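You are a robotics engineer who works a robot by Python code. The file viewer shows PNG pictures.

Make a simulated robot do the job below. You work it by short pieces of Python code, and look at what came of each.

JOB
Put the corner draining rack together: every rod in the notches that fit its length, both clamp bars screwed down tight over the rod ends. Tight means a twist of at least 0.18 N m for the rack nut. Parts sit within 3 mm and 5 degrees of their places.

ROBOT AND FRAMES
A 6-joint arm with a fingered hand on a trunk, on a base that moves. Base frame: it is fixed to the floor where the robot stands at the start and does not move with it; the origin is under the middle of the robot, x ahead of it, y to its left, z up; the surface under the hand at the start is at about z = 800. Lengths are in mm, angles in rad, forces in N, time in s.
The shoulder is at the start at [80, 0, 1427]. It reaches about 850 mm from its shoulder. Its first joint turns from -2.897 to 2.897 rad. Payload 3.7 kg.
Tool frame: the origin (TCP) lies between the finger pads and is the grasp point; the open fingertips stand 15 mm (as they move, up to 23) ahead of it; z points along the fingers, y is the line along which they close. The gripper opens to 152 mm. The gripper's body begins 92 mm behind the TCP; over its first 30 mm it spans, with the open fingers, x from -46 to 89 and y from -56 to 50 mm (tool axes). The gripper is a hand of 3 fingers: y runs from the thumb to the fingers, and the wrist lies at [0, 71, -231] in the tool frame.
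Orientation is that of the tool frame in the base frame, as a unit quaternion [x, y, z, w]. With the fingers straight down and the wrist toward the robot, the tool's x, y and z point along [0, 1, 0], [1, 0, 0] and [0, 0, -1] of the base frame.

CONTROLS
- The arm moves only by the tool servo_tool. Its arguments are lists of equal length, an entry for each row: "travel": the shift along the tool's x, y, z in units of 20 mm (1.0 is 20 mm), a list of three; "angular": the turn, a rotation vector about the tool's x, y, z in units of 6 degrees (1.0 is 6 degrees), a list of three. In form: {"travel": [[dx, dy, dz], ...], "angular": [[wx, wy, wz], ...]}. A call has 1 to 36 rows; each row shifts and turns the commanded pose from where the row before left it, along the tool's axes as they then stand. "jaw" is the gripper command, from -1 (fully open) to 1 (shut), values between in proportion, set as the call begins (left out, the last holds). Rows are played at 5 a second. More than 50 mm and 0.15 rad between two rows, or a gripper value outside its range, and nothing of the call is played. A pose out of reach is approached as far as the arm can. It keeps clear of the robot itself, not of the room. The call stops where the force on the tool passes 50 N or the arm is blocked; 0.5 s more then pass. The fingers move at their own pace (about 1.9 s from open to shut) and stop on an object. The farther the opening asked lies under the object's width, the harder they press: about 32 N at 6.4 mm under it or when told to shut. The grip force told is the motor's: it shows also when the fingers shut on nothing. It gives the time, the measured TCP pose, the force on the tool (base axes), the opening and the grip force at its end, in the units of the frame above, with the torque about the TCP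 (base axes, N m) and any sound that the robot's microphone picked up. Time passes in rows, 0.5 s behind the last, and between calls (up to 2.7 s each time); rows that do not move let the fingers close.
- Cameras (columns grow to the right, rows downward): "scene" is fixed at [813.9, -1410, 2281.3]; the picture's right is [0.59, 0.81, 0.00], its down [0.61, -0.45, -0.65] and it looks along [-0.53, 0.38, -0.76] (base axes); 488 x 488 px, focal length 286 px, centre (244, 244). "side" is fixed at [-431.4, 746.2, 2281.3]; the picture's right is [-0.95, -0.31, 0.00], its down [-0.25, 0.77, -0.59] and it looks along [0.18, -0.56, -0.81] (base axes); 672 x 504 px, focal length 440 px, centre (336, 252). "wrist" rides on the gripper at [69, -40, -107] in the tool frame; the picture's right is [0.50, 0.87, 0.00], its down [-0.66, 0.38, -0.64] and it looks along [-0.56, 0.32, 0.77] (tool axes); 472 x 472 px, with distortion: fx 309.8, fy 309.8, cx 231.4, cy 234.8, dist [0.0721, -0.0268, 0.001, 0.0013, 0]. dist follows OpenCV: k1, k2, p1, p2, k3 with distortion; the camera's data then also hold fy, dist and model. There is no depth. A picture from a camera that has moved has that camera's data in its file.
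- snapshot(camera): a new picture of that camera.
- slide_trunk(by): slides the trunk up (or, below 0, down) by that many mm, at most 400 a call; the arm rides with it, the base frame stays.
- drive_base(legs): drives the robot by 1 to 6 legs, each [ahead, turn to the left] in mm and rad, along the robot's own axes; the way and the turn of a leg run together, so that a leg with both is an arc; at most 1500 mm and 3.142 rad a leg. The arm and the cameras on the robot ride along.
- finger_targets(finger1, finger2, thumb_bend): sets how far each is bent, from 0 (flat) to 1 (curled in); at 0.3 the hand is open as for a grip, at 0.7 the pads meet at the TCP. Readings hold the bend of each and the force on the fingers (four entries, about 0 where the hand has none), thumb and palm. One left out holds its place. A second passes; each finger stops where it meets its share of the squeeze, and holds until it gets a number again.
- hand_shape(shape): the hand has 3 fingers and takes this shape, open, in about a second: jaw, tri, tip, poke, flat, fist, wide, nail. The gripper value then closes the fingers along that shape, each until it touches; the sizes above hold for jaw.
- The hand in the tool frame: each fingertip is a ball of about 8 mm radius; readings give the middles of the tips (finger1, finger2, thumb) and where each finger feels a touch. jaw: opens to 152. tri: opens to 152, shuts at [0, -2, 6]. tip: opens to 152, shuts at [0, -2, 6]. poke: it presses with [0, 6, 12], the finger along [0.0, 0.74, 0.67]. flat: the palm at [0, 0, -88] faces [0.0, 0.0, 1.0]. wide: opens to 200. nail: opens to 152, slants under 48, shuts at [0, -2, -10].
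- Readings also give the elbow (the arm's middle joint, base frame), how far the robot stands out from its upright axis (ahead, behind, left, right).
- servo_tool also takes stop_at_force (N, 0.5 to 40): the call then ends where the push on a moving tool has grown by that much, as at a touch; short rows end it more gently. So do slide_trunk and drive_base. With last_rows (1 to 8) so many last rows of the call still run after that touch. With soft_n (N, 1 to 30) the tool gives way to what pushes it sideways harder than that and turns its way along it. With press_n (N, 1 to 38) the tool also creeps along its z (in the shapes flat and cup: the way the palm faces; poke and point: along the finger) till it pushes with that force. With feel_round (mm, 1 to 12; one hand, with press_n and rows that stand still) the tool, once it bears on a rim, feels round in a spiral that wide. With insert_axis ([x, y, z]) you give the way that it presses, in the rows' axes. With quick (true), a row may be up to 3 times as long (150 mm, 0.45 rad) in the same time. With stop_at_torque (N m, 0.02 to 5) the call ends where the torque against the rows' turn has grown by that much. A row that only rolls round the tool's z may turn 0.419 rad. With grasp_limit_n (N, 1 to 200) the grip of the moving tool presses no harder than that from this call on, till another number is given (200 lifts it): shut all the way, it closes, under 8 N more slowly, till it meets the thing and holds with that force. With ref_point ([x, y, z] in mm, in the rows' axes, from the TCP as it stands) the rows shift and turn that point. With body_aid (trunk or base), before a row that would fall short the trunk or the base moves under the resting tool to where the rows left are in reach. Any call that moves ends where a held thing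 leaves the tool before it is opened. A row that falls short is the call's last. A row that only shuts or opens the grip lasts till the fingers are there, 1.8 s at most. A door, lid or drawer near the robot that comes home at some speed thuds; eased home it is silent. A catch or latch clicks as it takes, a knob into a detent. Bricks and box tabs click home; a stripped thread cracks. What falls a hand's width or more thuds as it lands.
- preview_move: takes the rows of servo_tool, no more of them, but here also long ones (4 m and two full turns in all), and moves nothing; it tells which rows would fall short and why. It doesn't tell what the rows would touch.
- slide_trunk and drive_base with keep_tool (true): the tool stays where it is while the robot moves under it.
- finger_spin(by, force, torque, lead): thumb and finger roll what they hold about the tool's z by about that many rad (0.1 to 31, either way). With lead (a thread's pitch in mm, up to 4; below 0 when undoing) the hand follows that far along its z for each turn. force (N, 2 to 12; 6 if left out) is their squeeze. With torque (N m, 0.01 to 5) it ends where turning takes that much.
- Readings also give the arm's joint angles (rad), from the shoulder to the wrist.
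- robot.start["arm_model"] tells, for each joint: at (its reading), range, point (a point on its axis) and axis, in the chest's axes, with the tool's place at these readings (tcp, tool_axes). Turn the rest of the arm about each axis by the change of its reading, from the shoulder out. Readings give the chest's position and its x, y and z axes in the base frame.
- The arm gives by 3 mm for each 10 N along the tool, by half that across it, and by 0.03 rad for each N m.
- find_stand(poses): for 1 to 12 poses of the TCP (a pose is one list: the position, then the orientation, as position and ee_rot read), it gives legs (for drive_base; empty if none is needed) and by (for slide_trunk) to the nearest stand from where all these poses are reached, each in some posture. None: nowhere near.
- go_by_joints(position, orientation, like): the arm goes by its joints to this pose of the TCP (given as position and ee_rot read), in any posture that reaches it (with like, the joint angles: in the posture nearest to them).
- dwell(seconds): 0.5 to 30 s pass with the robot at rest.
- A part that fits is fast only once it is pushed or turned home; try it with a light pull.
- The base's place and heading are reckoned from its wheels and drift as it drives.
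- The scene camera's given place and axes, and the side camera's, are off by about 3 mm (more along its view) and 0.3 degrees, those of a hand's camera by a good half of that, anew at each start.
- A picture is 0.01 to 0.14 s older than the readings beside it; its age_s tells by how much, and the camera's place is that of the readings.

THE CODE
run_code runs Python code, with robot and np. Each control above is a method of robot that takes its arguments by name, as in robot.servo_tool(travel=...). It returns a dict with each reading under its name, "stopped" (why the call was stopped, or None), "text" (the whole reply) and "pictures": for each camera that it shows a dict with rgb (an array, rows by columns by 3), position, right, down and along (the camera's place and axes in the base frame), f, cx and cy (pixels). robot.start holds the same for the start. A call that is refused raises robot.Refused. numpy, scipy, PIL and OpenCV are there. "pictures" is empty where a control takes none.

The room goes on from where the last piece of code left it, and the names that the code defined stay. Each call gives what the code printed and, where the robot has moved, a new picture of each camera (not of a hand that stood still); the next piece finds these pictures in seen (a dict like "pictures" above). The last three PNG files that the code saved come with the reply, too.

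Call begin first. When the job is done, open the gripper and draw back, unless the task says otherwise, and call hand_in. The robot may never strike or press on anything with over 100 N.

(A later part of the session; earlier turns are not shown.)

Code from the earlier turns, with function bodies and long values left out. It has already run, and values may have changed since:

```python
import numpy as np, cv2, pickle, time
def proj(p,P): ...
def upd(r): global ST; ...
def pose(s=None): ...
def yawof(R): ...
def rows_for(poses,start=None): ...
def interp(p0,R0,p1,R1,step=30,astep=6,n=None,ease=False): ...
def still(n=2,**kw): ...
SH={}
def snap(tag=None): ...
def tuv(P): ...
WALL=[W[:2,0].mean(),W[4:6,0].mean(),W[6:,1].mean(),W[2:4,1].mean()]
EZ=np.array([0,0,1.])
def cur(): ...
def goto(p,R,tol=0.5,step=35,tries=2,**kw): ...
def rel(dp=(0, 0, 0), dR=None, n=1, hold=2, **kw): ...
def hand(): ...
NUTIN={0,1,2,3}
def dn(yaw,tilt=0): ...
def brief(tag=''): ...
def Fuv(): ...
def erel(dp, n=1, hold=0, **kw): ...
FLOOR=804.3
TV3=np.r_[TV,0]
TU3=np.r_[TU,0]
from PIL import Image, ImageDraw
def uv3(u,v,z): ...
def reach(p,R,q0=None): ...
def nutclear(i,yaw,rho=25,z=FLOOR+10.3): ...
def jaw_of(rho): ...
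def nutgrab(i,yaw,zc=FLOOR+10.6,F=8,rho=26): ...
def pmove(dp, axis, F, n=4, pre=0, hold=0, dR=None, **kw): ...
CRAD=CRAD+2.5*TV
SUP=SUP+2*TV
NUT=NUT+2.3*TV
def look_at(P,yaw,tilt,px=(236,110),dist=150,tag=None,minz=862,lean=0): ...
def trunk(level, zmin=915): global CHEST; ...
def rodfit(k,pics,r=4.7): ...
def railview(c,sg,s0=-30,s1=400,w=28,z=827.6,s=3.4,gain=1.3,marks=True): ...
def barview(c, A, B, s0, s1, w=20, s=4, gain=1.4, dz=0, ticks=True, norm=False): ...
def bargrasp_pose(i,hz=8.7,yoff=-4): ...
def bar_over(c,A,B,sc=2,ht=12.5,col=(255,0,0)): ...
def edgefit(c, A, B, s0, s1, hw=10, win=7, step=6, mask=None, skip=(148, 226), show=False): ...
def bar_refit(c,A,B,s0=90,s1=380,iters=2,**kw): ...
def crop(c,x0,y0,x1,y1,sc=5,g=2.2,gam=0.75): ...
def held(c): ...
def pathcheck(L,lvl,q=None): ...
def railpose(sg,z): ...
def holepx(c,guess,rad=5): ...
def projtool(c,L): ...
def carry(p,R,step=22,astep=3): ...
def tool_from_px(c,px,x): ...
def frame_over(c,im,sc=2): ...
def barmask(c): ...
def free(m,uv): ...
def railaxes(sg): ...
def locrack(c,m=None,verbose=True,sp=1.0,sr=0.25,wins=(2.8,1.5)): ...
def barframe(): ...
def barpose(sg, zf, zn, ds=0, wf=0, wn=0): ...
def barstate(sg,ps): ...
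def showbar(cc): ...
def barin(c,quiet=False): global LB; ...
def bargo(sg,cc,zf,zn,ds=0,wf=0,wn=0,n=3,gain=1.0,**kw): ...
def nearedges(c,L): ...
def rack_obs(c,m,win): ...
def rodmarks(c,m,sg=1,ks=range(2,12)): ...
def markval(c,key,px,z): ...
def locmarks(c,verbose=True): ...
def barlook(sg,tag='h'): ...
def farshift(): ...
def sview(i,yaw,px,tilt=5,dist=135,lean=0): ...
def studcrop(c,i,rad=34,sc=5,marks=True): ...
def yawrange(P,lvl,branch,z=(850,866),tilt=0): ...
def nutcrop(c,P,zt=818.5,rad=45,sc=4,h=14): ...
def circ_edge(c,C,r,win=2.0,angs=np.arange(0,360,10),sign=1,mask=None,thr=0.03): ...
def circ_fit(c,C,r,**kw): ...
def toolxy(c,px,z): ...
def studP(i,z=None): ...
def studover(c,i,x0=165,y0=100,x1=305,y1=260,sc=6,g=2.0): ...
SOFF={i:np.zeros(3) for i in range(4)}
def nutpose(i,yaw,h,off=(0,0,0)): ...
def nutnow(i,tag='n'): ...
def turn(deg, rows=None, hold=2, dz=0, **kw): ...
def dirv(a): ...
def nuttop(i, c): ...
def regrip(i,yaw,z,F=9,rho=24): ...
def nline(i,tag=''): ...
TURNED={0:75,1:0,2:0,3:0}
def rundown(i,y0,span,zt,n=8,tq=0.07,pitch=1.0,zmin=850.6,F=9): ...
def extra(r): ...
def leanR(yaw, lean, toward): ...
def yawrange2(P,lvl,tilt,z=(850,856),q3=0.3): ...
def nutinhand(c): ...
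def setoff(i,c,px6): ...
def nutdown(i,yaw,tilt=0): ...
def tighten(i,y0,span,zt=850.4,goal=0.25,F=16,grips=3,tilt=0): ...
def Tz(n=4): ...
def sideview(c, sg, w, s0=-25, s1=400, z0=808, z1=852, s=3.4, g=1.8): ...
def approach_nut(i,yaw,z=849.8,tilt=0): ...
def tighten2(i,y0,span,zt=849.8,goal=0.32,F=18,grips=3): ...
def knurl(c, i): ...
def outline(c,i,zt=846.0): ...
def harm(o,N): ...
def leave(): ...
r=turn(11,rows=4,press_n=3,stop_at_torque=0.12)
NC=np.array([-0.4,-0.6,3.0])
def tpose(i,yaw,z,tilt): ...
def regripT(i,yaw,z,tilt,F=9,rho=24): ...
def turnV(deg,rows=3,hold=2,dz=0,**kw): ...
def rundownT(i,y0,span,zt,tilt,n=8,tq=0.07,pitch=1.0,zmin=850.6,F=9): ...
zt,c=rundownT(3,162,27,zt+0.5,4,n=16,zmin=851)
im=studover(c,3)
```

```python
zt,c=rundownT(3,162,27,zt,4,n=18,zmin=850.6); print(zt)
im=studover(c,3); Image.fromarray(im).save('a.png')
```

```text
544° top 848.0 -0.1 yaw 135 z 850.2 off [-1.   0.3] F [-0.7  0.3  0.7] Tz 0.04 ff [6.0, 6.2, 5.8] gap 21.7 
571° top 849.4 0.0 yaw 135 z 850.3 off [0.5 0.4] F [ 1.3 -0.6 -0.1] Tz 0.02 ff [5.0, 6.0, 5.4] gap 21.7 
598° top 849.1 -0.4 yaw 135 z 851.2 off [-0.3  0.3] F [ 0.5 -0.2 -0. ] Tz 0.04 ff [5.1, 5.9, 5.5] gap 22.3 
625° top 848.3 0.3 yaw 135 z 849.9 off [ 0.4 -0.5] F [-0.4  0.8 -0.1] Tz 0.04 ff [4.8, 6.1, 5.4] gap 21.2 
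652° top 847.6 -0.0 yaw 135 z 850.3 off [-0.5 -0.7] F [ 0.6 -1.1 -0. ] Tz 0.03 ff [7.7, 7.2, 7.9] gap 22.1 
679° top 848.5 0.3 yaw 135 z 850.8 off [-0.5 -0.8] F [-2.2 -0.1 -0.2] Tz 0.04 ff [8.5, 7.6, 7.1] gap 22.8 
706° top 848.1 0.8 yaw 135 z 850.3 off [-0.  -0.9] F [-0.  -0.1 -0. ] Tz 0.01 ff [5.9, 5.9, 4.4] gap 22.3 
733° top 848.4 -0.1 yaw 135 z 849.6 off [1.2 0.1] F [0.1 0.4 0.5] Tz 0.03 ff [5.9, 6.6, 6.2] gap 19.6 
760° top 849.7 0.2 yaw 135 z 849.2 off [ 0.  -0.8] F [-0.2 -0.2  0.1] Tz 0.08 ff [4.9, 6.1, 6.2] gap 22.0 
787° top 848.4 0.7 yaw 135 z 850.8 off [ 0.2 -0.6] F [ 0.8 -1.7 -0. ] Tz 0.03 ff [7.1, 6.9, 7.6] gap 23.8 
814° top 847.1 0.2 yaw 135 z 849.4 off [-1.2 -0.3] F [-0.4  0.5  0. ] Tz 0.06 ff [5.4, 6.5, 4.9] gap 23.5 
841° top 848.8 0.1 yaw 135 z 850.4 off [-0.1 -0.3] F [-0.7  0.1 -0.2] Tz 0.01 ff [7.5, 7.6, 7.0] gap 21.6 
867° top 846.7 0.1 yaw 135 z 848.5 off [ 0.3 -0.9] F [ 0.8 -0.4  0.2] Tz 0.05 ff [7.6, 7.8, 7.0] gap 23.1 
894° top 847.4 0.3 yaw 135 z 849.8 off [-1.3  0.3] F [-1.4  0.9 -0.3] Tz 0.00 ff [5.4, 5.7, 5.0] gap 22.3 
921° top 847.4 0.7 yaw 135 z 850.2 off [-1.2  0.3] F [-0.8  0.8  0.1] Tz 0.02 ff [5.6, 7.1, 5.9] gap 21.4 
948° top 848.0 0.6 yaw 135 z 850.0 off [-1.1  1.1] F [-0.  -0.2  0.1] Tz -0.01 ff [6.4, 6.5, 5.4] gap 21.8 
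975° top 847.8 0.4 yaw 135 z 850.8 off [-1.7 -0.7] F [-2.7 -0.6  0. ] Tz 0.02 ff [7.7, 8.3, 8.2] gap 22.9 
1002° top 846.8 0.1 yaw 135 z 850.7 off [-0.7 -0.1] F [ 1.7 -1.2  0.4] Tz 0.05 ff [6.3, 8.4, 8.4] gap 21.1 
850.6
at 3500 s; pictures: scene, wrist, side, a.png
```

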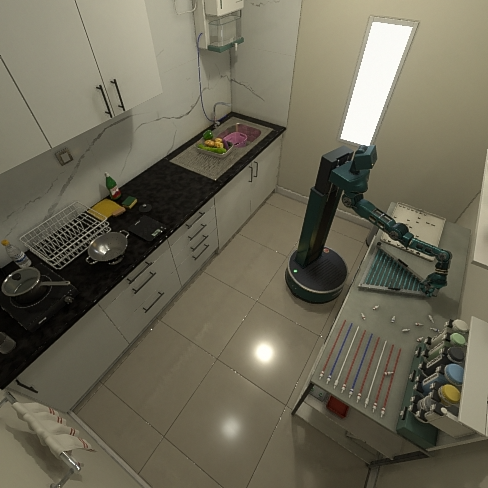

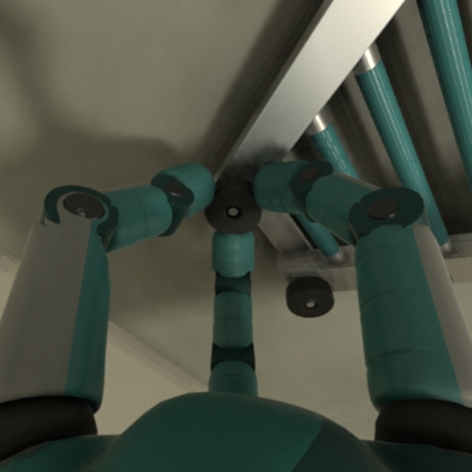

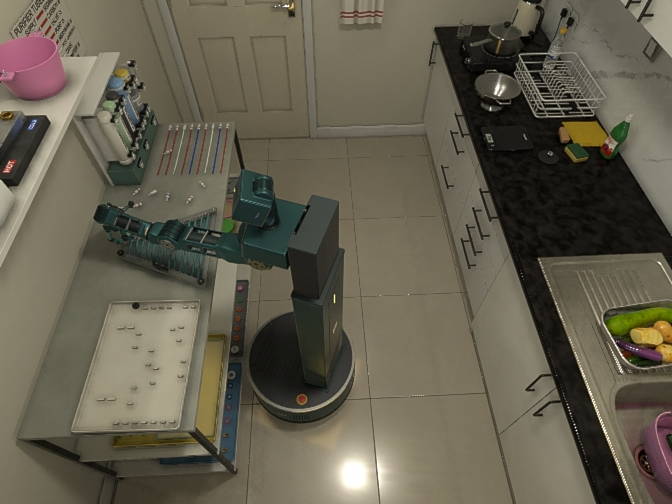

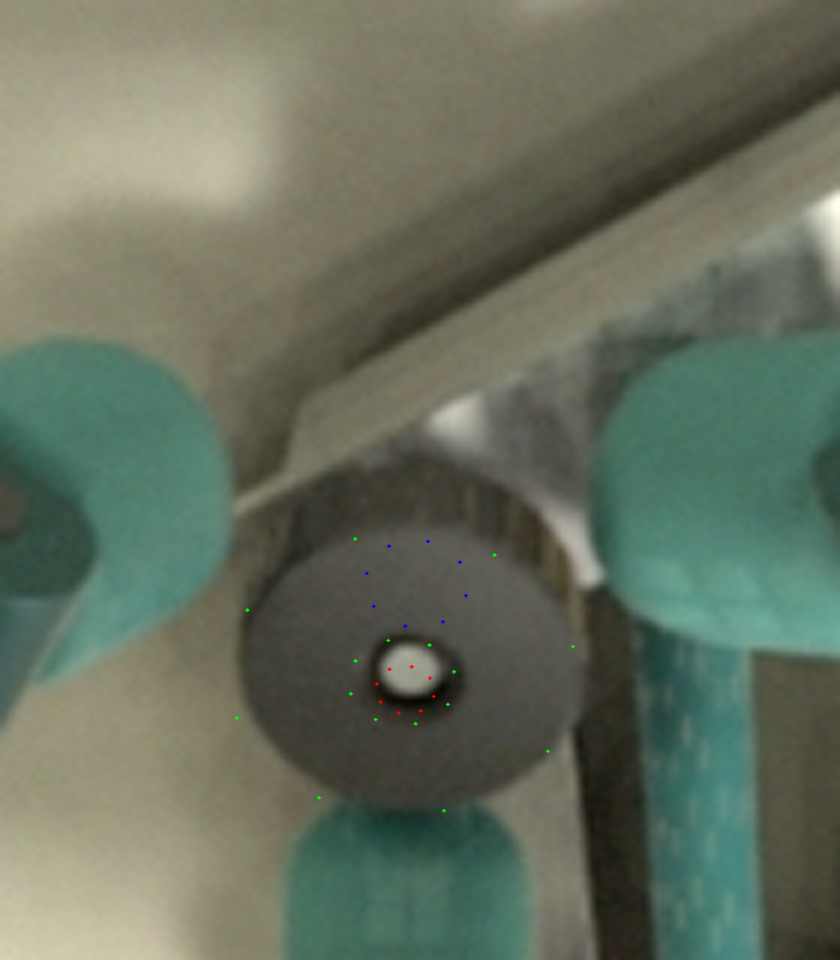

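```python
zt,c=rundownT(3,162,27,zt,4,n=18,zmin=850.6); print(zt)
im=studover(c,3); Image.fromarray(im).save('a.png')
```

```text
1029° top 846.9 0.3 yaw 135 z 850.5 off [ 0.9 -0.2] F [ 0.5 -1.5 -0.2] Tz -0.02 ff [7.8, 8.0, 8.8] gap 19.7 
1056° top 846.6 0.1 yaw 135 z 850.8 off [ 0.2 -0.4] F [ 0.   0.5 -0.3] Tz 0.00 ff [5.9, 6.5, 5.7] gap 21.7 
1082° top 846.8 0.4 yaw 135 z 849.8 off [-0.7 -0.1] F [0.1 0.1 0.1] Tz 0.02 ff [5.9, 6.3, 5.2] gap 20.9 
1109° top 846.9 0.2 yaw 135 z 849.7 off [0.8 0.1] F [-0.1  0.2 -0. ] Tz 0.00 ff [8.0, 7.7, 7.5] gap 23.0 
1136° top 845.8 -0.1 yaw 135 z 850.7 off [-0.3 -0.5] F [-0.6 -0.5 -0.1] Tz 0.04 ff [7.6, 7.2, 6.9] gap 22.6 
1163° top 847.0 -0.3 yaw 135 z 850.9 off [0.2 0.2] F [-0.9  0.2 -0.1] Tz 0.04 ff [6.1, 5.4, 4.7] gap 23.2 
1191° top 845.0 -0.1 yaw 135 z 849.7 off [-0.4  0.9] F [ 0.1 -0.7  0.5] Tz 0.03 ff [4.9, 6.4, 6.1] gap 22.1 
1218° top 846.0 -0.0 yaw 135 z 850.9 off [-0.  -1.2] F [ 0.1 -0.8 -0. ] Tz 0.02 ff [5.1, 7.0, 6.7] gap 20.0 
1244° top 846.0 0.6 yaw 135 z 850.8 off [-0.4  0.3] F [ 1.2 -0.2  0.3] Tz 0.01 ff [5.4, 6.7, 5.9] gap 19.5 
1271° top 844.3 0.9 yaw 135 z 851.0 off [-1.  -0.7] F [ 0.6 -0.9  0.3] Tz 0.00 ff [7.7, 7.8, 8.4] gap 21.6 
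1298° top 845.1 0.2 yaw 135 z 852.9 off [ 0.8 -2.2] F [-0.1 -1.5 -0.4] Tz 0.03 ff [7.8, 7.7, 8.0] gap 21.2 
1325° top 846.6 -0.4 yaw 135 z 849.1 off [0.7 1.1] F [ 1.3 -1.   0.4] Tz 0.02 ff [7.2, 7.5, 9.0] gap 20.9 
1352° top 846.2 -0.1 yaw 135 z 850.7 off [0.3 0.9] F [ 0.1 -0.1 -0.1] Tz 0.00 ff [5.0, 6.2, 5.9] gap 20.8 
1379° top 845.8 -0.4 yaw 135 z 848.6 off [ 1.  -0.2] F [ 0.9 -1.8 -0.3] Tz 0.06 ff [8.1, 8.1, 10.0] gap 20.0 
1406° top 846.8 -0.2 yaw 135 z 849.8 off [-0.4 -0.1] F [ 0.4 -1.1  0.3] Tz 0.01 ff [4.6, 6.5, 7.7] gap 20.7 
1433° top 845.1 -0.5 yaw 135 z 850.1 off [-0.9 -0.3] F [-1.1  0.3  0.2] Tz -0.03 ff [7.5, 8.5, 8.0] gap 23.2 
1460° top 845.9 -0.1 yaw 135 z 850.4 off [-0.4  0.3] F [ 0.3 -0.2 -0.1] Tz 0.01 ff [5.1, 5.7, 5.1] gap 22.7 
1487° top 846.3 0.2 yaw 135 z 850.4 off [-0.6  0.9] F [1.3 1.3 0.2] Tz 0.05 ff [6.8, 7.9, 7.6] gap 20.6 
850.6
at 3626 s; pictures: scene, wrist, side, a.png
```

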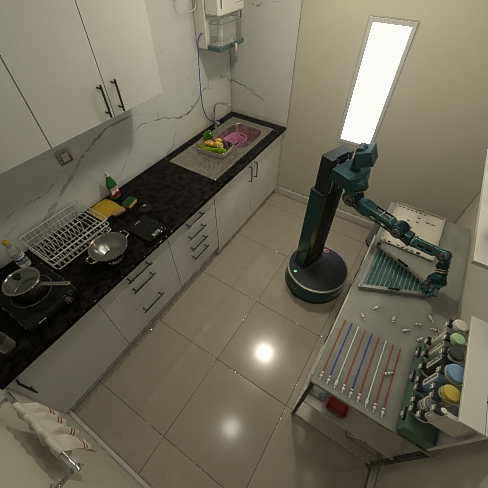

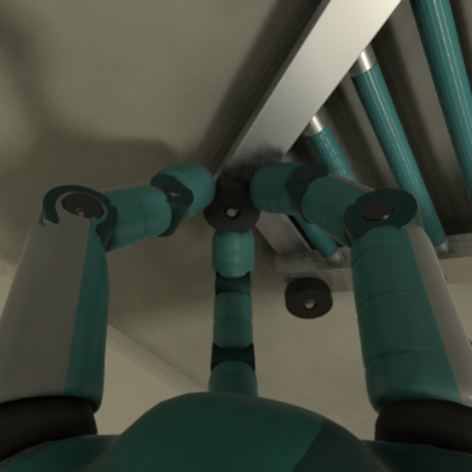

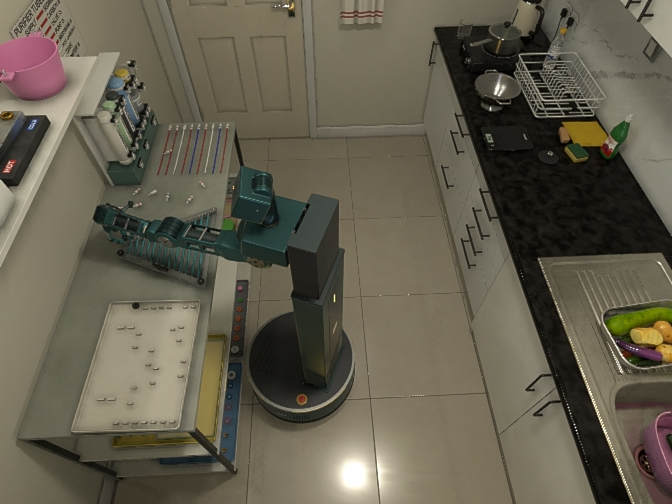

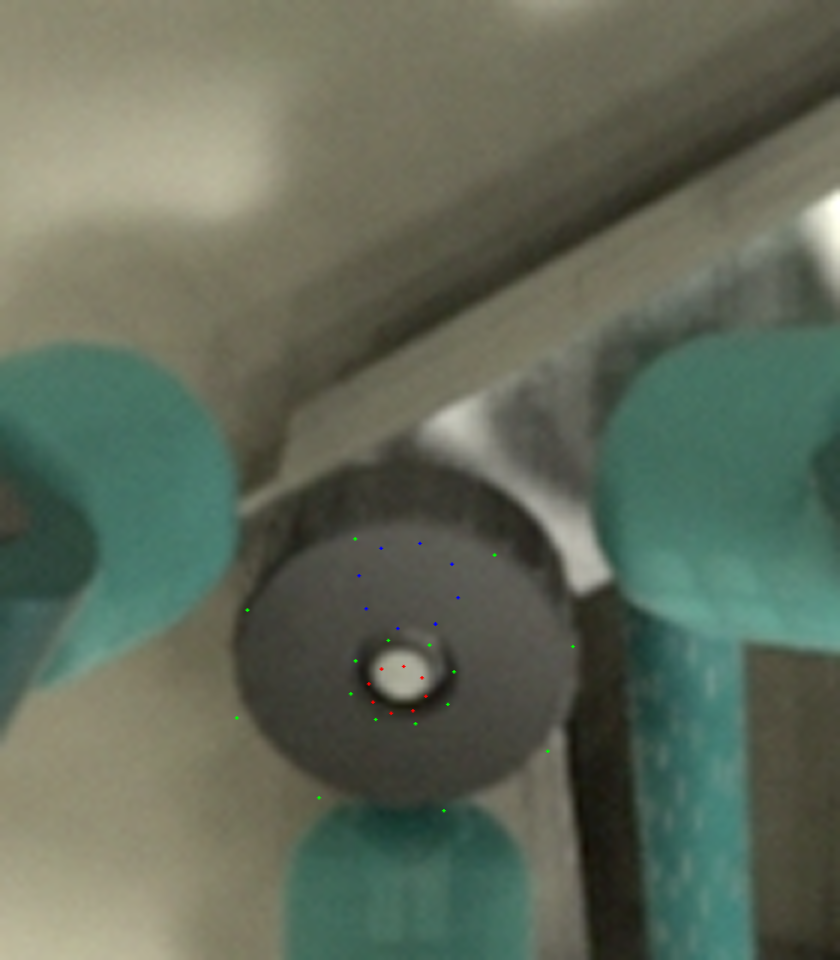

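```python
zt,c=rundownT(3,162,27,850.3,4,n=10,zmin=850.3); print(zt); print('twist',Tz(4))
im=studover(c,3); Image.fromarray(im).save('a.png')
```

```text
1514° top 845.5 -0.4 yaw 135 z 849.1 off [-1.   0.3] F [ 1.6 -1.9  0.6] Tz 0.06 ff [8.1, 8.9, 9.9] gap 21.0 stopped in row 5: the torque grew by the amount asked; the c
850.3
twist 0.07
at 3634 s; pictures: scene, wrist, side, a.png
```

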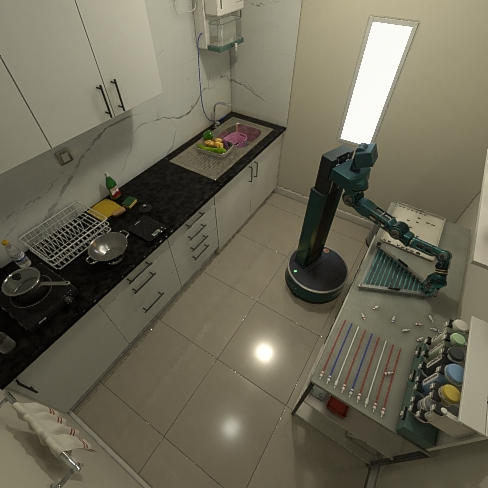

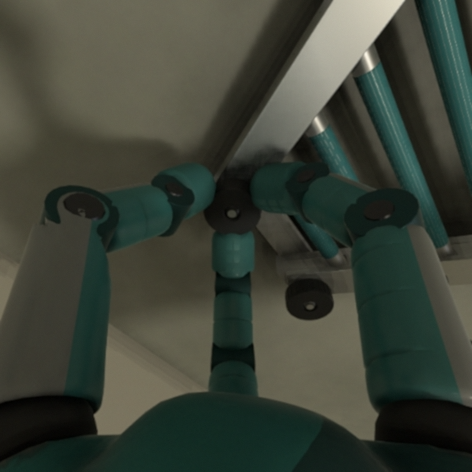

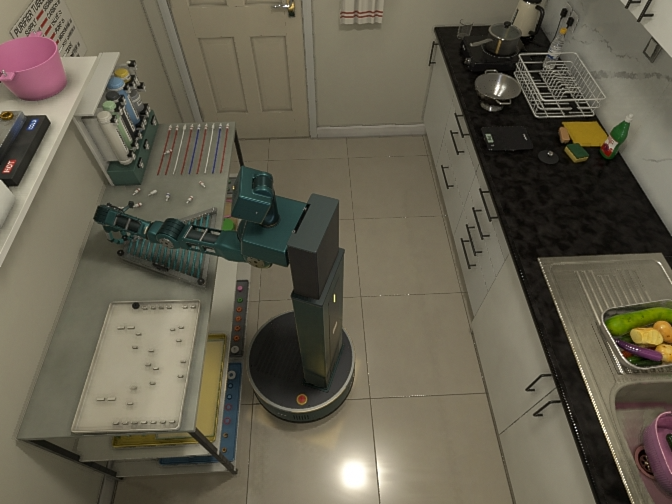

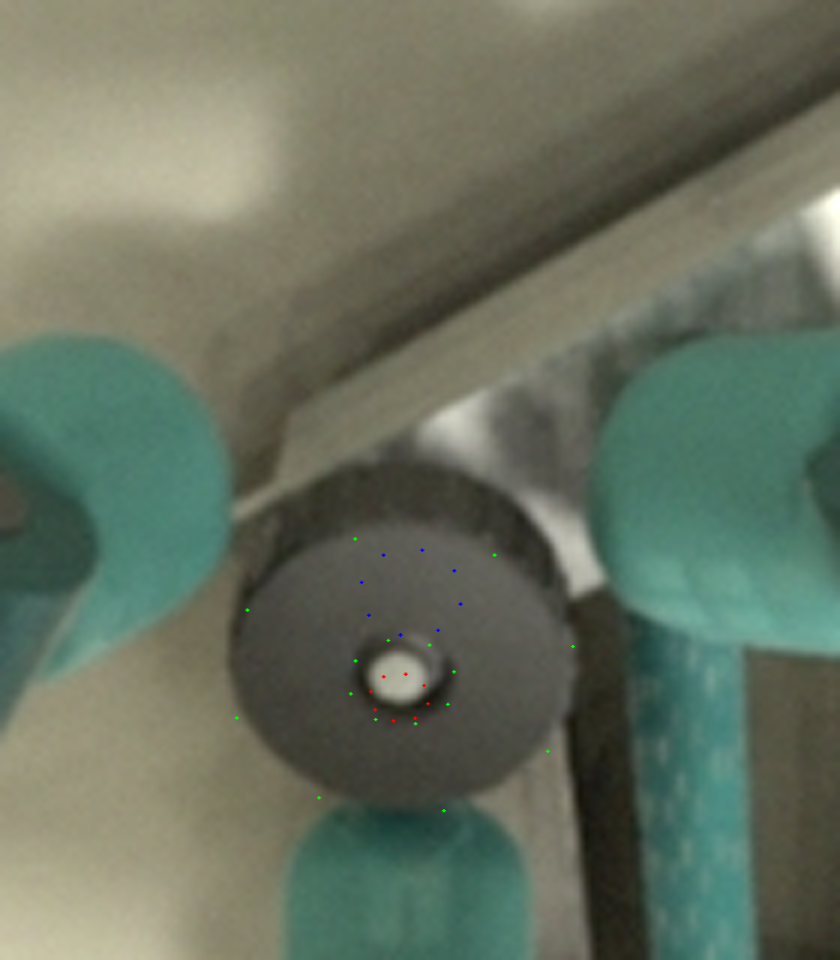

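```python
leave(); brief()
p,R=pose(); goto(uv3(640,-230,925),dn(157,0),tries=1); brief()
trunk(-80); brief()
print(tuv(NUT[3]), WALL)
```

```text
t3638 p [737.1 -34.4 895.2] yaw 135.0 tilt 4.0 F [0.5, -0.3, 0.5] T [-0.03, -0.01, 0.01] gap 37.2 gf 0.0 q [-0.04  1.36  0.    0.62 -0.54 -1.42 -2.39] 
 t3639 p [680.   16.6 925.2] yaw 157.2 tilt 0.3 F [0.1, 0.2, -0.2] T [-0.01, 0.02, 0.0] gap 37.2 gf 0.1 q [-0.08  1.19  0.    1.19 -0.31 -1.74 -2.81] 
trunk [0.6, -0.1, 1223.9] [-586.0, 254.0] tool z 1064.0
 t3641 p [ 680.2   17.1 1064. ] yaw 157.2 tilt 0.1 F [0.0, -0.7, -0.4] T [0.04, -0.03, -0.02] gap 37.2 gf 0.0 q [-0.08  1.19  0.    1.19 -0.31 -1.73 -2.81] 
[584.86   6.3 ] [347, 686, -8.5, 462.0]
at 3641 s; pictures: scene, wrist, side
```

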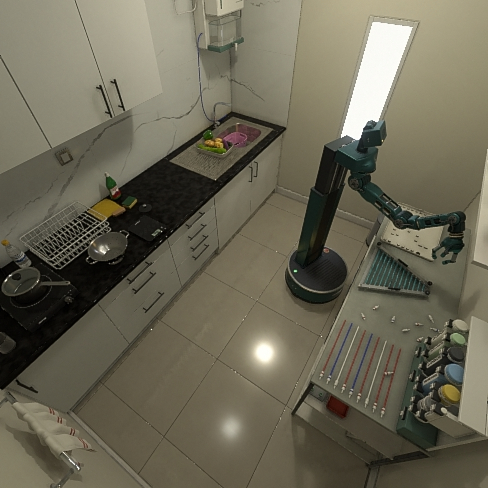

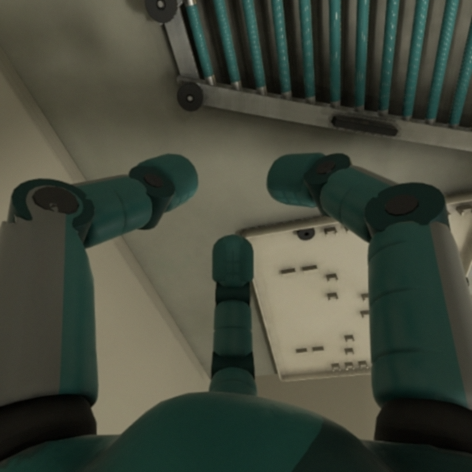

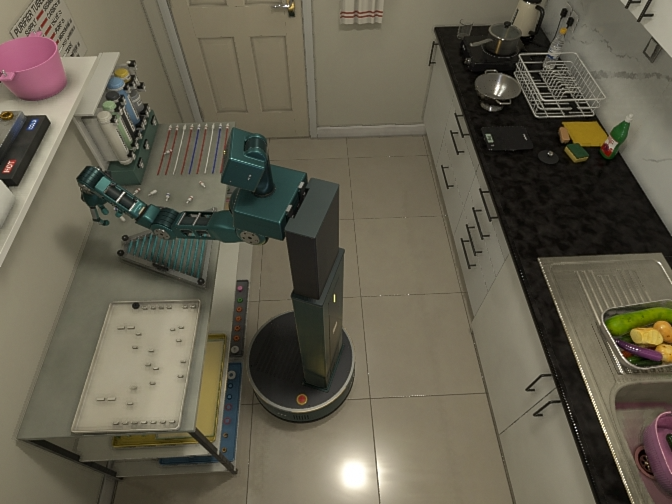

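```python
upd(robot.hand_shape(shape='tip')); still(8,jaw=-1)
goto(uv3(600,-90,960),dn(170,0),tries=1); brief()
ims=[]
for yaw in (180,140):
    c=look_at(np.r_[NUT[3],815],yaw,0,px=(236,170),dist=140,tag='n3_%d'%yaw,minz=850)
    if c is None: continue
    brief(); im=nutcrop(c,NUT[3],rad=90,sc=4)
    px=proj(c,np.r_[NUT[3],813.5]); x,y=int(px[0]),int(px[1]); rad=90;sc=4
    for v_,z_,cl in ((WALL[2],822,(0,255,0)),):
        for w in proj(c,np.array([uv3(u,v_,z_) for u in range(545,630,8)])): cv2.circle(im,(int(((w[0]-x+rad+.5)*sc-.5)*16),int(((w[1]-y+rad+.5)*sc-.5)*16)),16,cl,-1,cv2.LINE_AA,4)
    ims.append(im)
Image.fromarray(np.hstack(ims)).save('a.png')
```

```text
t3646 p [591.8 133.4 959. ] yaw 169.8 tilt 0.0 F [-0.1, -0.1, 0.4] T [0.01, -0.01, -0.01] gap 150.9 gf 0.0 q [-0.32  0.8   0.    1.64 -0.32 -1.8  -2.82] 
 t3648 p [547.5 214.7 867. ] yaw 179.9 tilt 0.2 F [0.1, 0.5, -0.6] T [0.02, -0.01, 0.01] gap 150.9 gf 0.0 q [-0.5   0.61  0.    1.63 -0.32 -1.6  -2.76] 
 t3649 p [544.3 213.1 865.2] yaw 140.2 tilt 0.4 F [0.1, -0.6, 0.4] T [0.0, -0.01, -0.02] gap 150.9 gf 0.1 q [-0.56  0.69  0.    1.46 -0.68 -1.82 -2.17]
at 3649 s; pictures: scene, wrist, side, a.png
```

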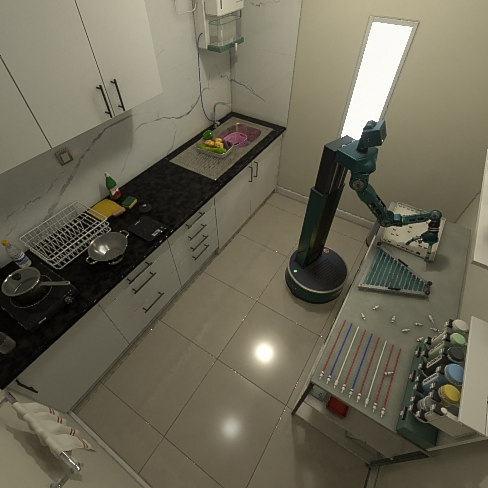

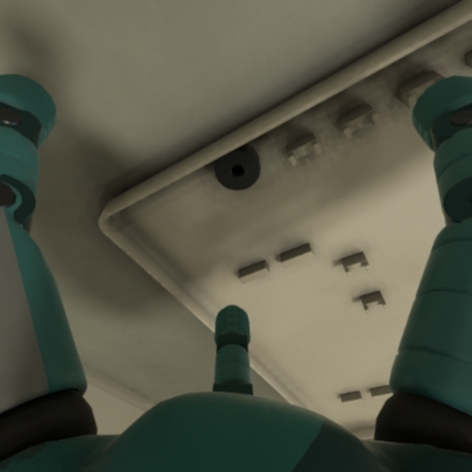

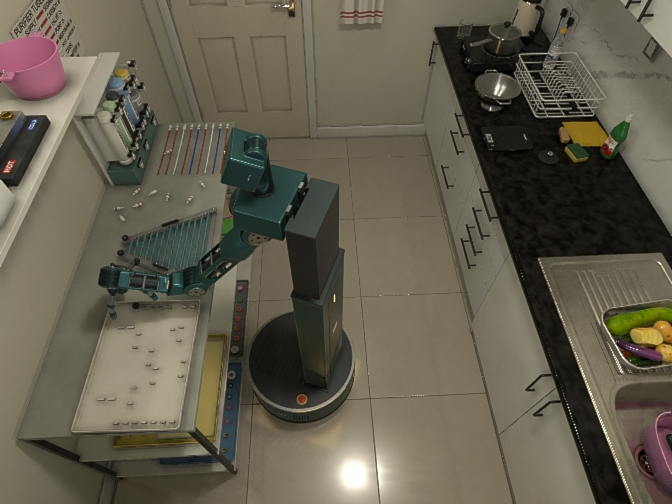

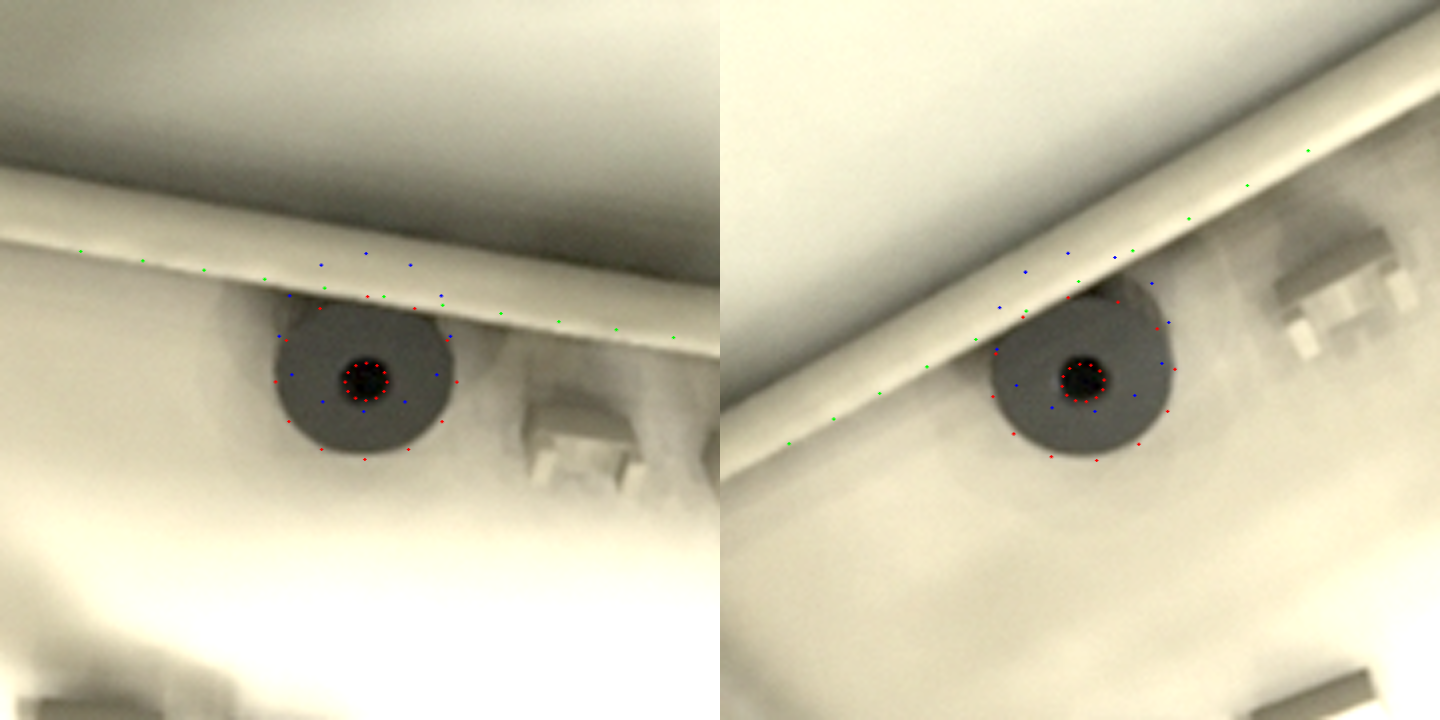

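```python
Cs=[]
for t in ('n3_180','n3_140'):
    c=SH[t]; C0=np.r_[NUT[3],818.6]; C,r_,n_=circ_fit(c,C0,13,angs=21.3+np.arange(-10,191,10),thr=0.05); print(tuv(C),r_,n_); Cs.append(C)
NUT[3]=np.mean(Cs,0)[:2]; N3=NUT[3].copy()
print('cradles',[tuple(x.round(0)) for x in tuv(CRAD) if np.hypot(x[0]-590,x[1]-20)<110]); print('sup',tuv(SUP).round(0))
for du,dv in ((0,25),(0,30),(10,30),(20,30),(15,35),(25,35)):
    NUT[3]=N3+(TU3*du+TV3*dv)[:2]; print(du,dv,[(y,nutclear(3,y)[0][0],nutclear(3,y)[1]) for y in (185,170,155,140)])
NUT[3]=N3
```

```text
[585.26   5.64] 12.759670426223508 21
[584.55   5.53] 12.724421609718306 20
cradles [(np.float64(552.0), np.float64(123.0)), (np.float64(490.0), np.float64(18.0)), (np.float64(520.0), np.float64(18.0)), (np.float64(550.0), np.float64(18.0))]
sup [[590. 356.]
 [626. 354.]
 [585.  95.]
 [622.  94.]]
0 25 [(185, (-0.7, 'cr25'), 0.0), (170, (-8.1, 'cr25'), 0.0), (155, (-5.7, 'cr25'), 0.0), (140, (-2.9, 'wall2'), 0.0)]
0 30 [(185, (-4.3, 'cr25'), 0.0), (170, (-7.9, 'cr25'), 0.0), (155, (-0.7, 'cr25'), 0.0), (140, (0.9, 'wall2'), 0.0)]
10 30 [(185, (4.0, 'cr25'), 0.0), (170, (-1.7, 'cr25'), 0.0), (155, (-0.3, 'cr25'), 0.0), (140, (0.9, 'wall2'), 0.0)]
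20 30 [(185, (7.4, 'wall2'), 0.0), (170, (5.8, 'cr25'), 0.0), (155, (4.2, 'cr25'), 0.0), (140, (0.9, 'wall2'), 0.0)]
15 35 [(185, (7.0, 'cr25'), 0.0), (170, (2.1, 'cr25'), 0.0), (155, (5.2, 'cr25'), 0.0), (140, (4.9, 'wall2'), 0.0)]
25 35 [(185, (9.6, 'sup2'), 0.0), (170, (8.1, 'sup3'), 0.0), (155, (9.2, 'sup3'), 0.0), (140, (4.9, 'wall2'), 0.0)]
at 3649 s; pictures: none, as the robot has not moved
```

```python
R=dn(172,0); p=np.r_[NUT[3],860]+TV3*1.0
goto(p,R,tries=1); still(10,jaw=1,grasp_limit_n=4); hand()
goto(np.r_[p[:2],842],R,step=8,tries=2); c=snap('d0'); im0=nutcrop(c,NUT[3],rad=70,sc=4)
r=rel([0,0,-12],n=8,hold=2,stop_at_force=1.5); still(3); brief(); hand(); c=snap('d1'); print(c['pose'][0])
Image.fromarray(np.hstack([im0,nutcrop(c,NUT[3],rad=70,sc=4)])).save('a.png')
```

```text
tips [[5.8, 4.1, 6.7], [-7.3, 4.0, 6.8], [0.0, -8.1, 7.4]] ff [0.0, 0.0, 0.0, 0.0, 0.1, 0.0] gap 0.0 gf 4.2 meanF [-0.03, -0.01, -0.06]
  >> stopped in row 6: the force on the tool changed by as much as was asked; the commanded pose now lies on the ro
 t3662 p [543.2 219.5 835.9] yaw 172.0 tilt 0.2 F [0.0, -0.6, 0.3] T [-0.02, 0.02, -0.04] gap 0.0 gf 4.1 q [-0.53  0.58  0.    1.56 -0.41 -1.55 -2.59] 
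   tips [[5.8, 4.1, 6.7], [-7.3, 4.0, 6.8], [0.0, -8.1, 7.4]] ff [0.1, 0.0, 0.0, 0.1, 0.0, 0.0] gap 0.0 gf 4.1 meanF [0.07, 0.0, -0.05]
[543.51 219.41 836.36]
at 3662 s; pictures: scene, wrist, side, a.png
```

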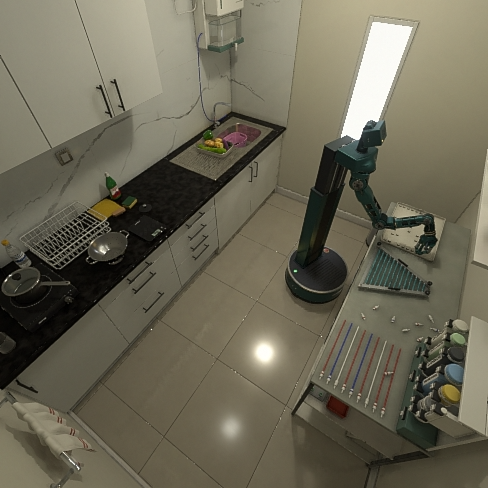

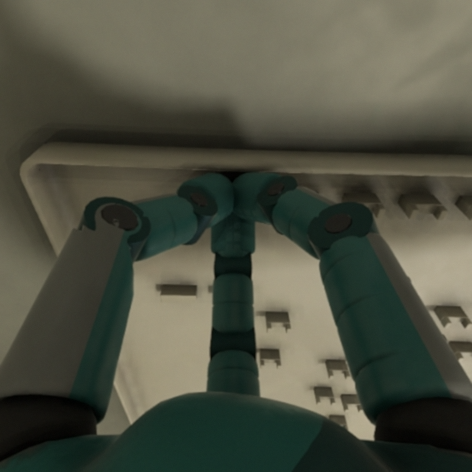

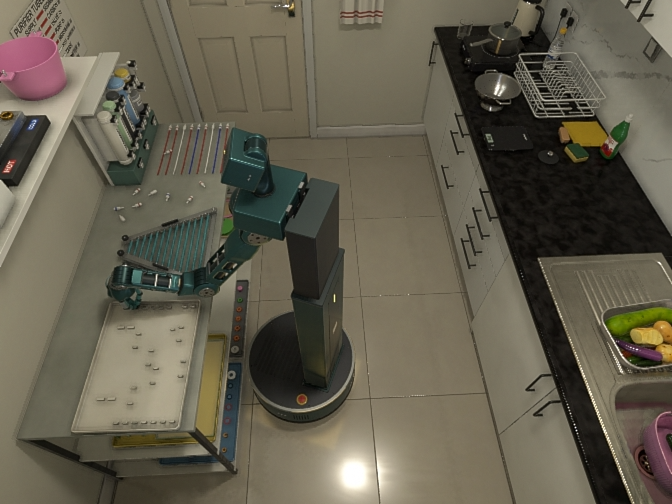

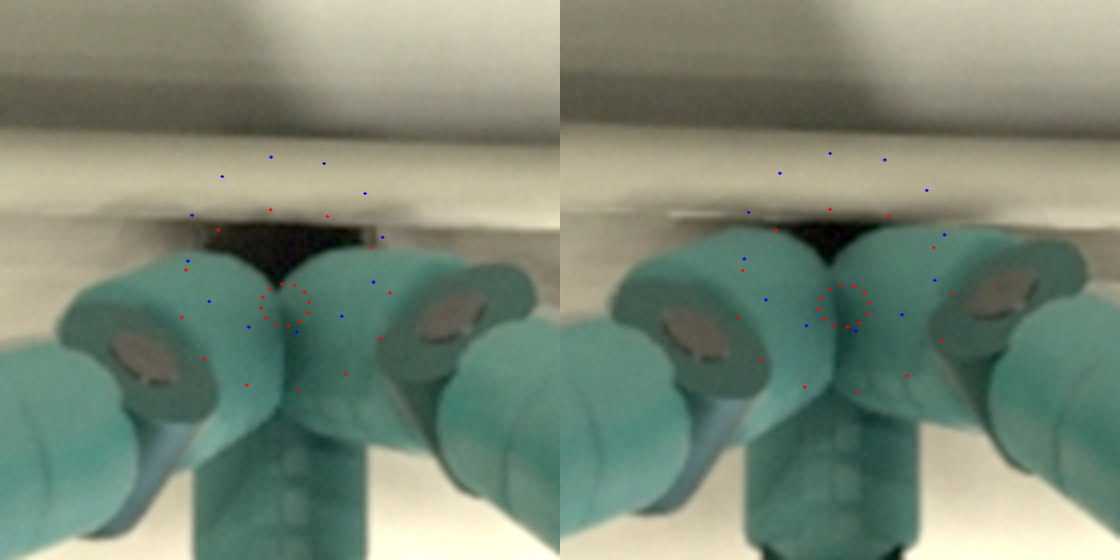

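```python
r=pmove(TV3*11+TU3*4,-EZ,2.5,n=6,pre=4,hold=2); brief(); hand(); print(Fuv()); c=snap('d2'); print(tuv(c['pose'][0]),c['pose'][0][2])
Image.fromarray(nutcrop(c,NUT[3],rad=70,sc=6)).save('a.png')
```

```text
t3664 p [542.4 231.9 835.8] yaw 172.1 tilt 0.5 F [-0.9, 0.3, 2.4] T [0.03, -0.01, 0.0] gap 0.0 gf 4.0 q [-0.55  0.59  0.    1.52 -0.41 -1.55 -2.57] 
   tips [[5.8, 3.3, 6.7], [-7.3, 4.0, 6.8], [0.0, -8.1, 7.4]] ff [0.0, 0.1, 0.0, 0.1, 0.0, 0.0] gap 0.0 gf 4.0 meanF [0.02, 0.13, 1.86]
[0.07 0.11 1.86]
[589.7   18.95] 835.7157090328227
at 3665 s; pictures: scene, wrist, side, a.png
```

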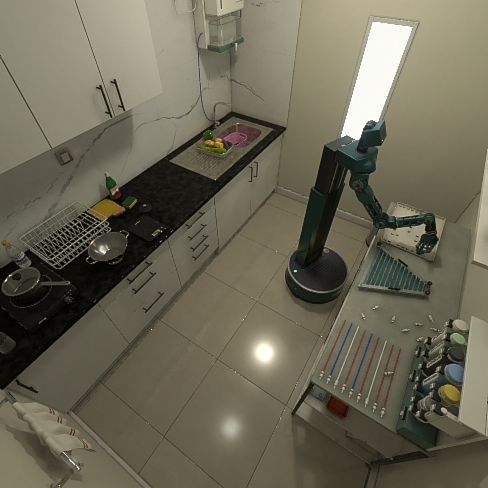

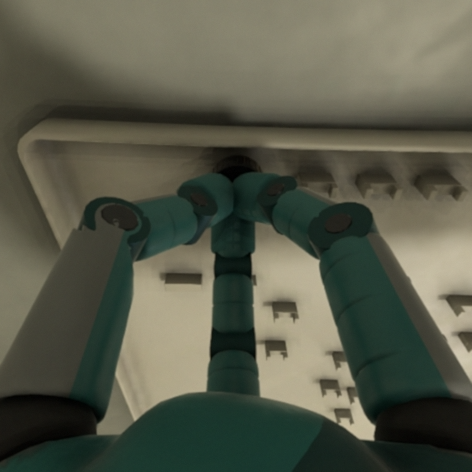

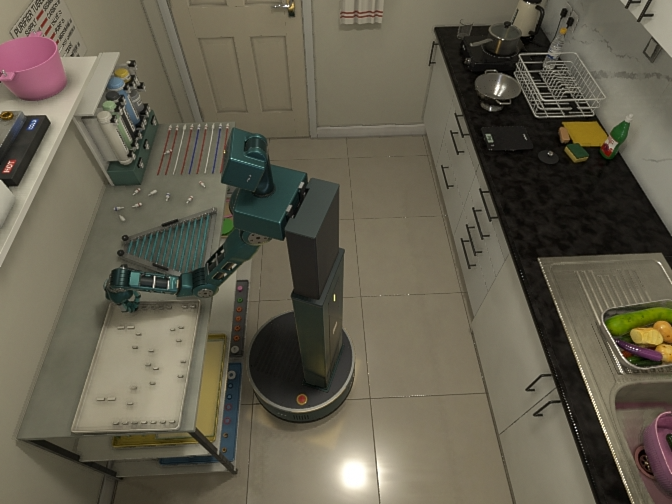

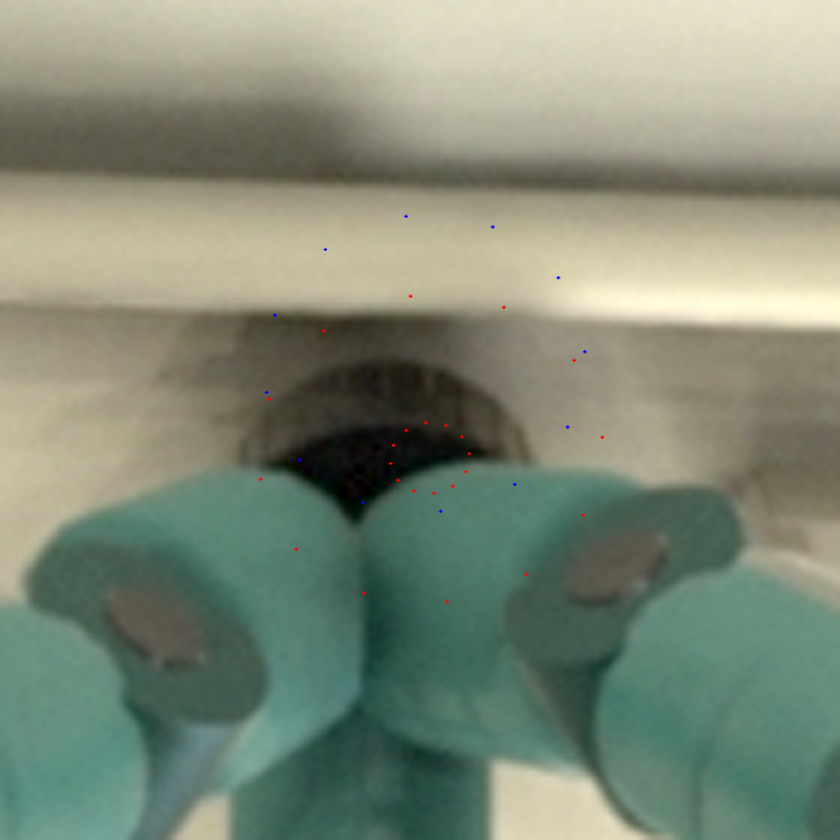

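```python
r=pmove(TV3*25+TU3*21,-EZ,2.5,n=14,pre=1,hold=2); brief(); print(Fuv()); c=snap('d3'); pe=c['pose'][0]; print(tuv(pe))
erel(EZ*12,n=3); erel(EZ*18,n=2,hold=1); still(9,jaw=-1)
NUT[3]=(pe-TV3*2.5-TU3*1)[:2]
c=look_at(np.r_[NUT[3],815],175,0,px=(236,170),dist=140,tag='n3',minz=850)
C,r_,n_=circ_fit(c,np.r_[NUT[3],818.6],13,angs=21.3+np.arange(-20,201,10),thr=0.05); print(tuv(C),r_,n_); NUT[3]=C[:2]
Image.fromarray(nutcrop(c,NUT[3],rad=90,sc=4)).save('a.png')
print([(y,nutclear(3,y)) for y in (185,170,155)])
```

```text
t3668 p [553. 262. 836.] yaw 172.1 tilt 0.4 F [-0.5, 0.0, 2.9] T [-0.04, 0.02, 0.04] gap 0.0 gf 4.3 q [-0.59  0.66  0.    1.39 -0.44 -1.5  -2.51] 
[-0.54 -0.4   2.67]
[610.34  43.81]
[608.02  37.93] 12.745947313205118 23
[(185, ([(9.5, 'wall2'), (11.2, 'sup2'), (13.9, 'sup3')], 0.0, 0.0)), (170, ([(8.2, 'cr25'), (9.9, 'sup3'), (13.8, 'sup2')], 0.0, 0.0)), (155, ([(7.0, 'cr25'), (8.3, 'wall2'), (11.1, 'sup3')], 0.0, 0.0))]
at 3674 s; pictures: scene, wrist, side, a.png
```

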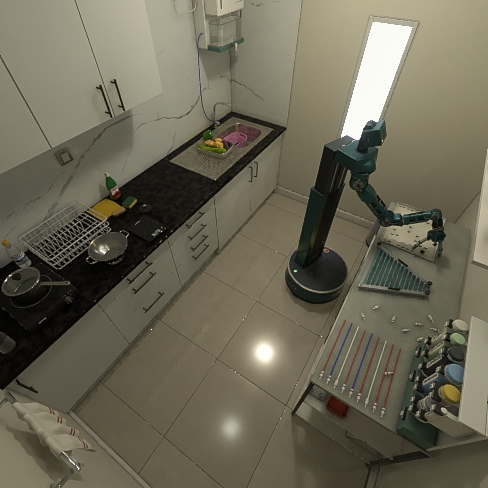

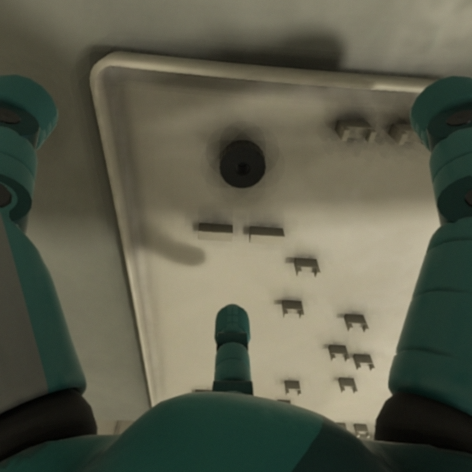

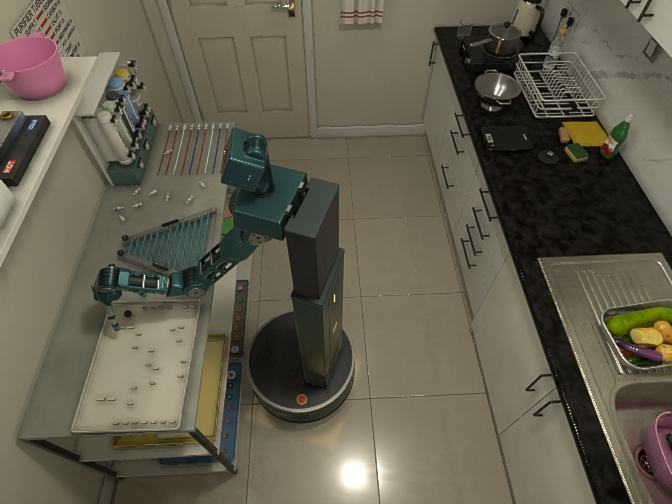

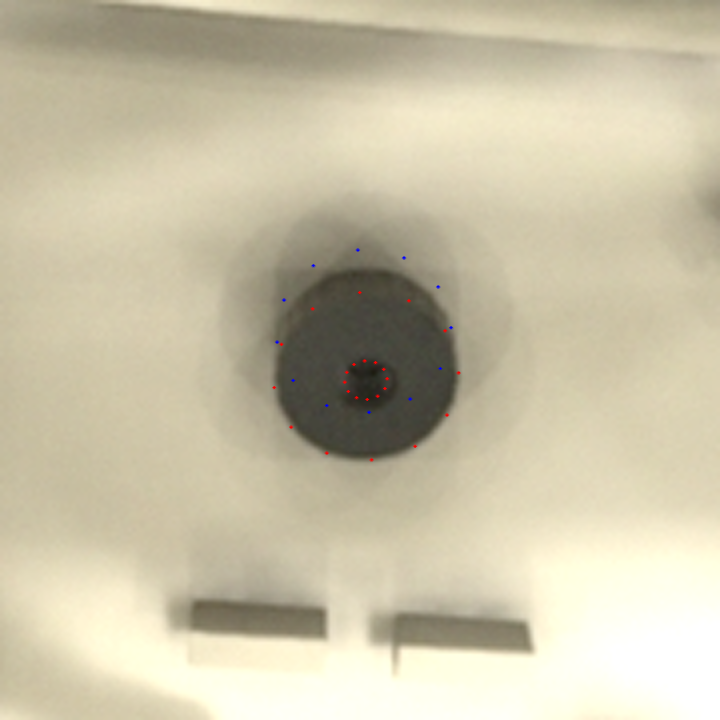

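```python
nutgrab(3,180,zc=FLOOR+10.6,F=8,rho=25)
r=rel([0,0,8],n=2,hold=0); r=rel([0,0,22],n=3,hold=2); brief(); hand()
c=snap('h3'); NC=np.array([-0.3,0.6,2.5]); L=nutinhand(c); NUTIN.discard(3)
Image.fromarray(studover(c,2)).save('a.png')
```

```text
tips [[22.1, 13.2, 6.2], [-22.3, 13.2, 5.9], [-0.4, -25.2, 5.8]] ff [0.0, 0.0, 0.0, 0.0, 0.0, 0.0] gap 34.5 gf 0.1 meanF [-0.09, 0.0, -0.01]
 t3682 p [553.  255.7 821.2] yaw 180.2 tilt 0.2 F [-0.1, -0.1, -0.1] T [-0.01, -0.02, -0.01] gap 34.5 gf 0.1 q [-0.56  0.62  0.    1.42 -0.35 -1.43 -2.64] 
   tips [[15.8, 8.2, 5.4], [-16.2, 9.1, 6.8], [-0.7, -18.0, 5.9]] ff [6.6, 6.6, 0.0, 0.0, 7.0, 0.0] gap 22.6 gf 8.4 meanF [0.08, 0.05, 0.1]
[553.1  255.28 820.92]
 t3687 p [553.8 256.5 850.9] yaw 180.2 tilt 0.3 F [0.4, 0.1, 0.0] T [-0.01, -0.01, 0.03] gap 22.9 gf 7.4 q [-0.56  0.65  0.    1.47 -0.35 -1.51 -2.67] 
   tips [[16.0, 9.9, 4.8], [-16.2, 9.1, 6.8], [-0.7, -18.0, 5.9]] ff [5.8, 6.6, 0.1, 0.1, 6.6, 0.0] gap 22.9 gf 7.4 meanF [-0.2, 0.25, 0.28]
  nut in hand [ 0.24 -0.21  2.5 ] r 12.64 18
Traceback (most recent call last):
  File "code379", line 4, in <module>
    Image.fromarray(studover(c,2)).save('a.png')
                    ~~~~~~~~^^^^^
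  File "code330", line 14, in studover
    for w in proj(c,P_): cv2.circle(im,(int(((w[0]-x0+.5)*sc-.5)*16),int(((w[1]-y0+.5)*sc-.5)*16)),18,cl,-1,cv2.LINE_AA,4)
                                        ~~~^^^^^^^^^^^^^^^^^^^^^^^^^
ValueError: cannot convert float NaN to integer
at 3687 s; pictures: scene, wrist, side
```

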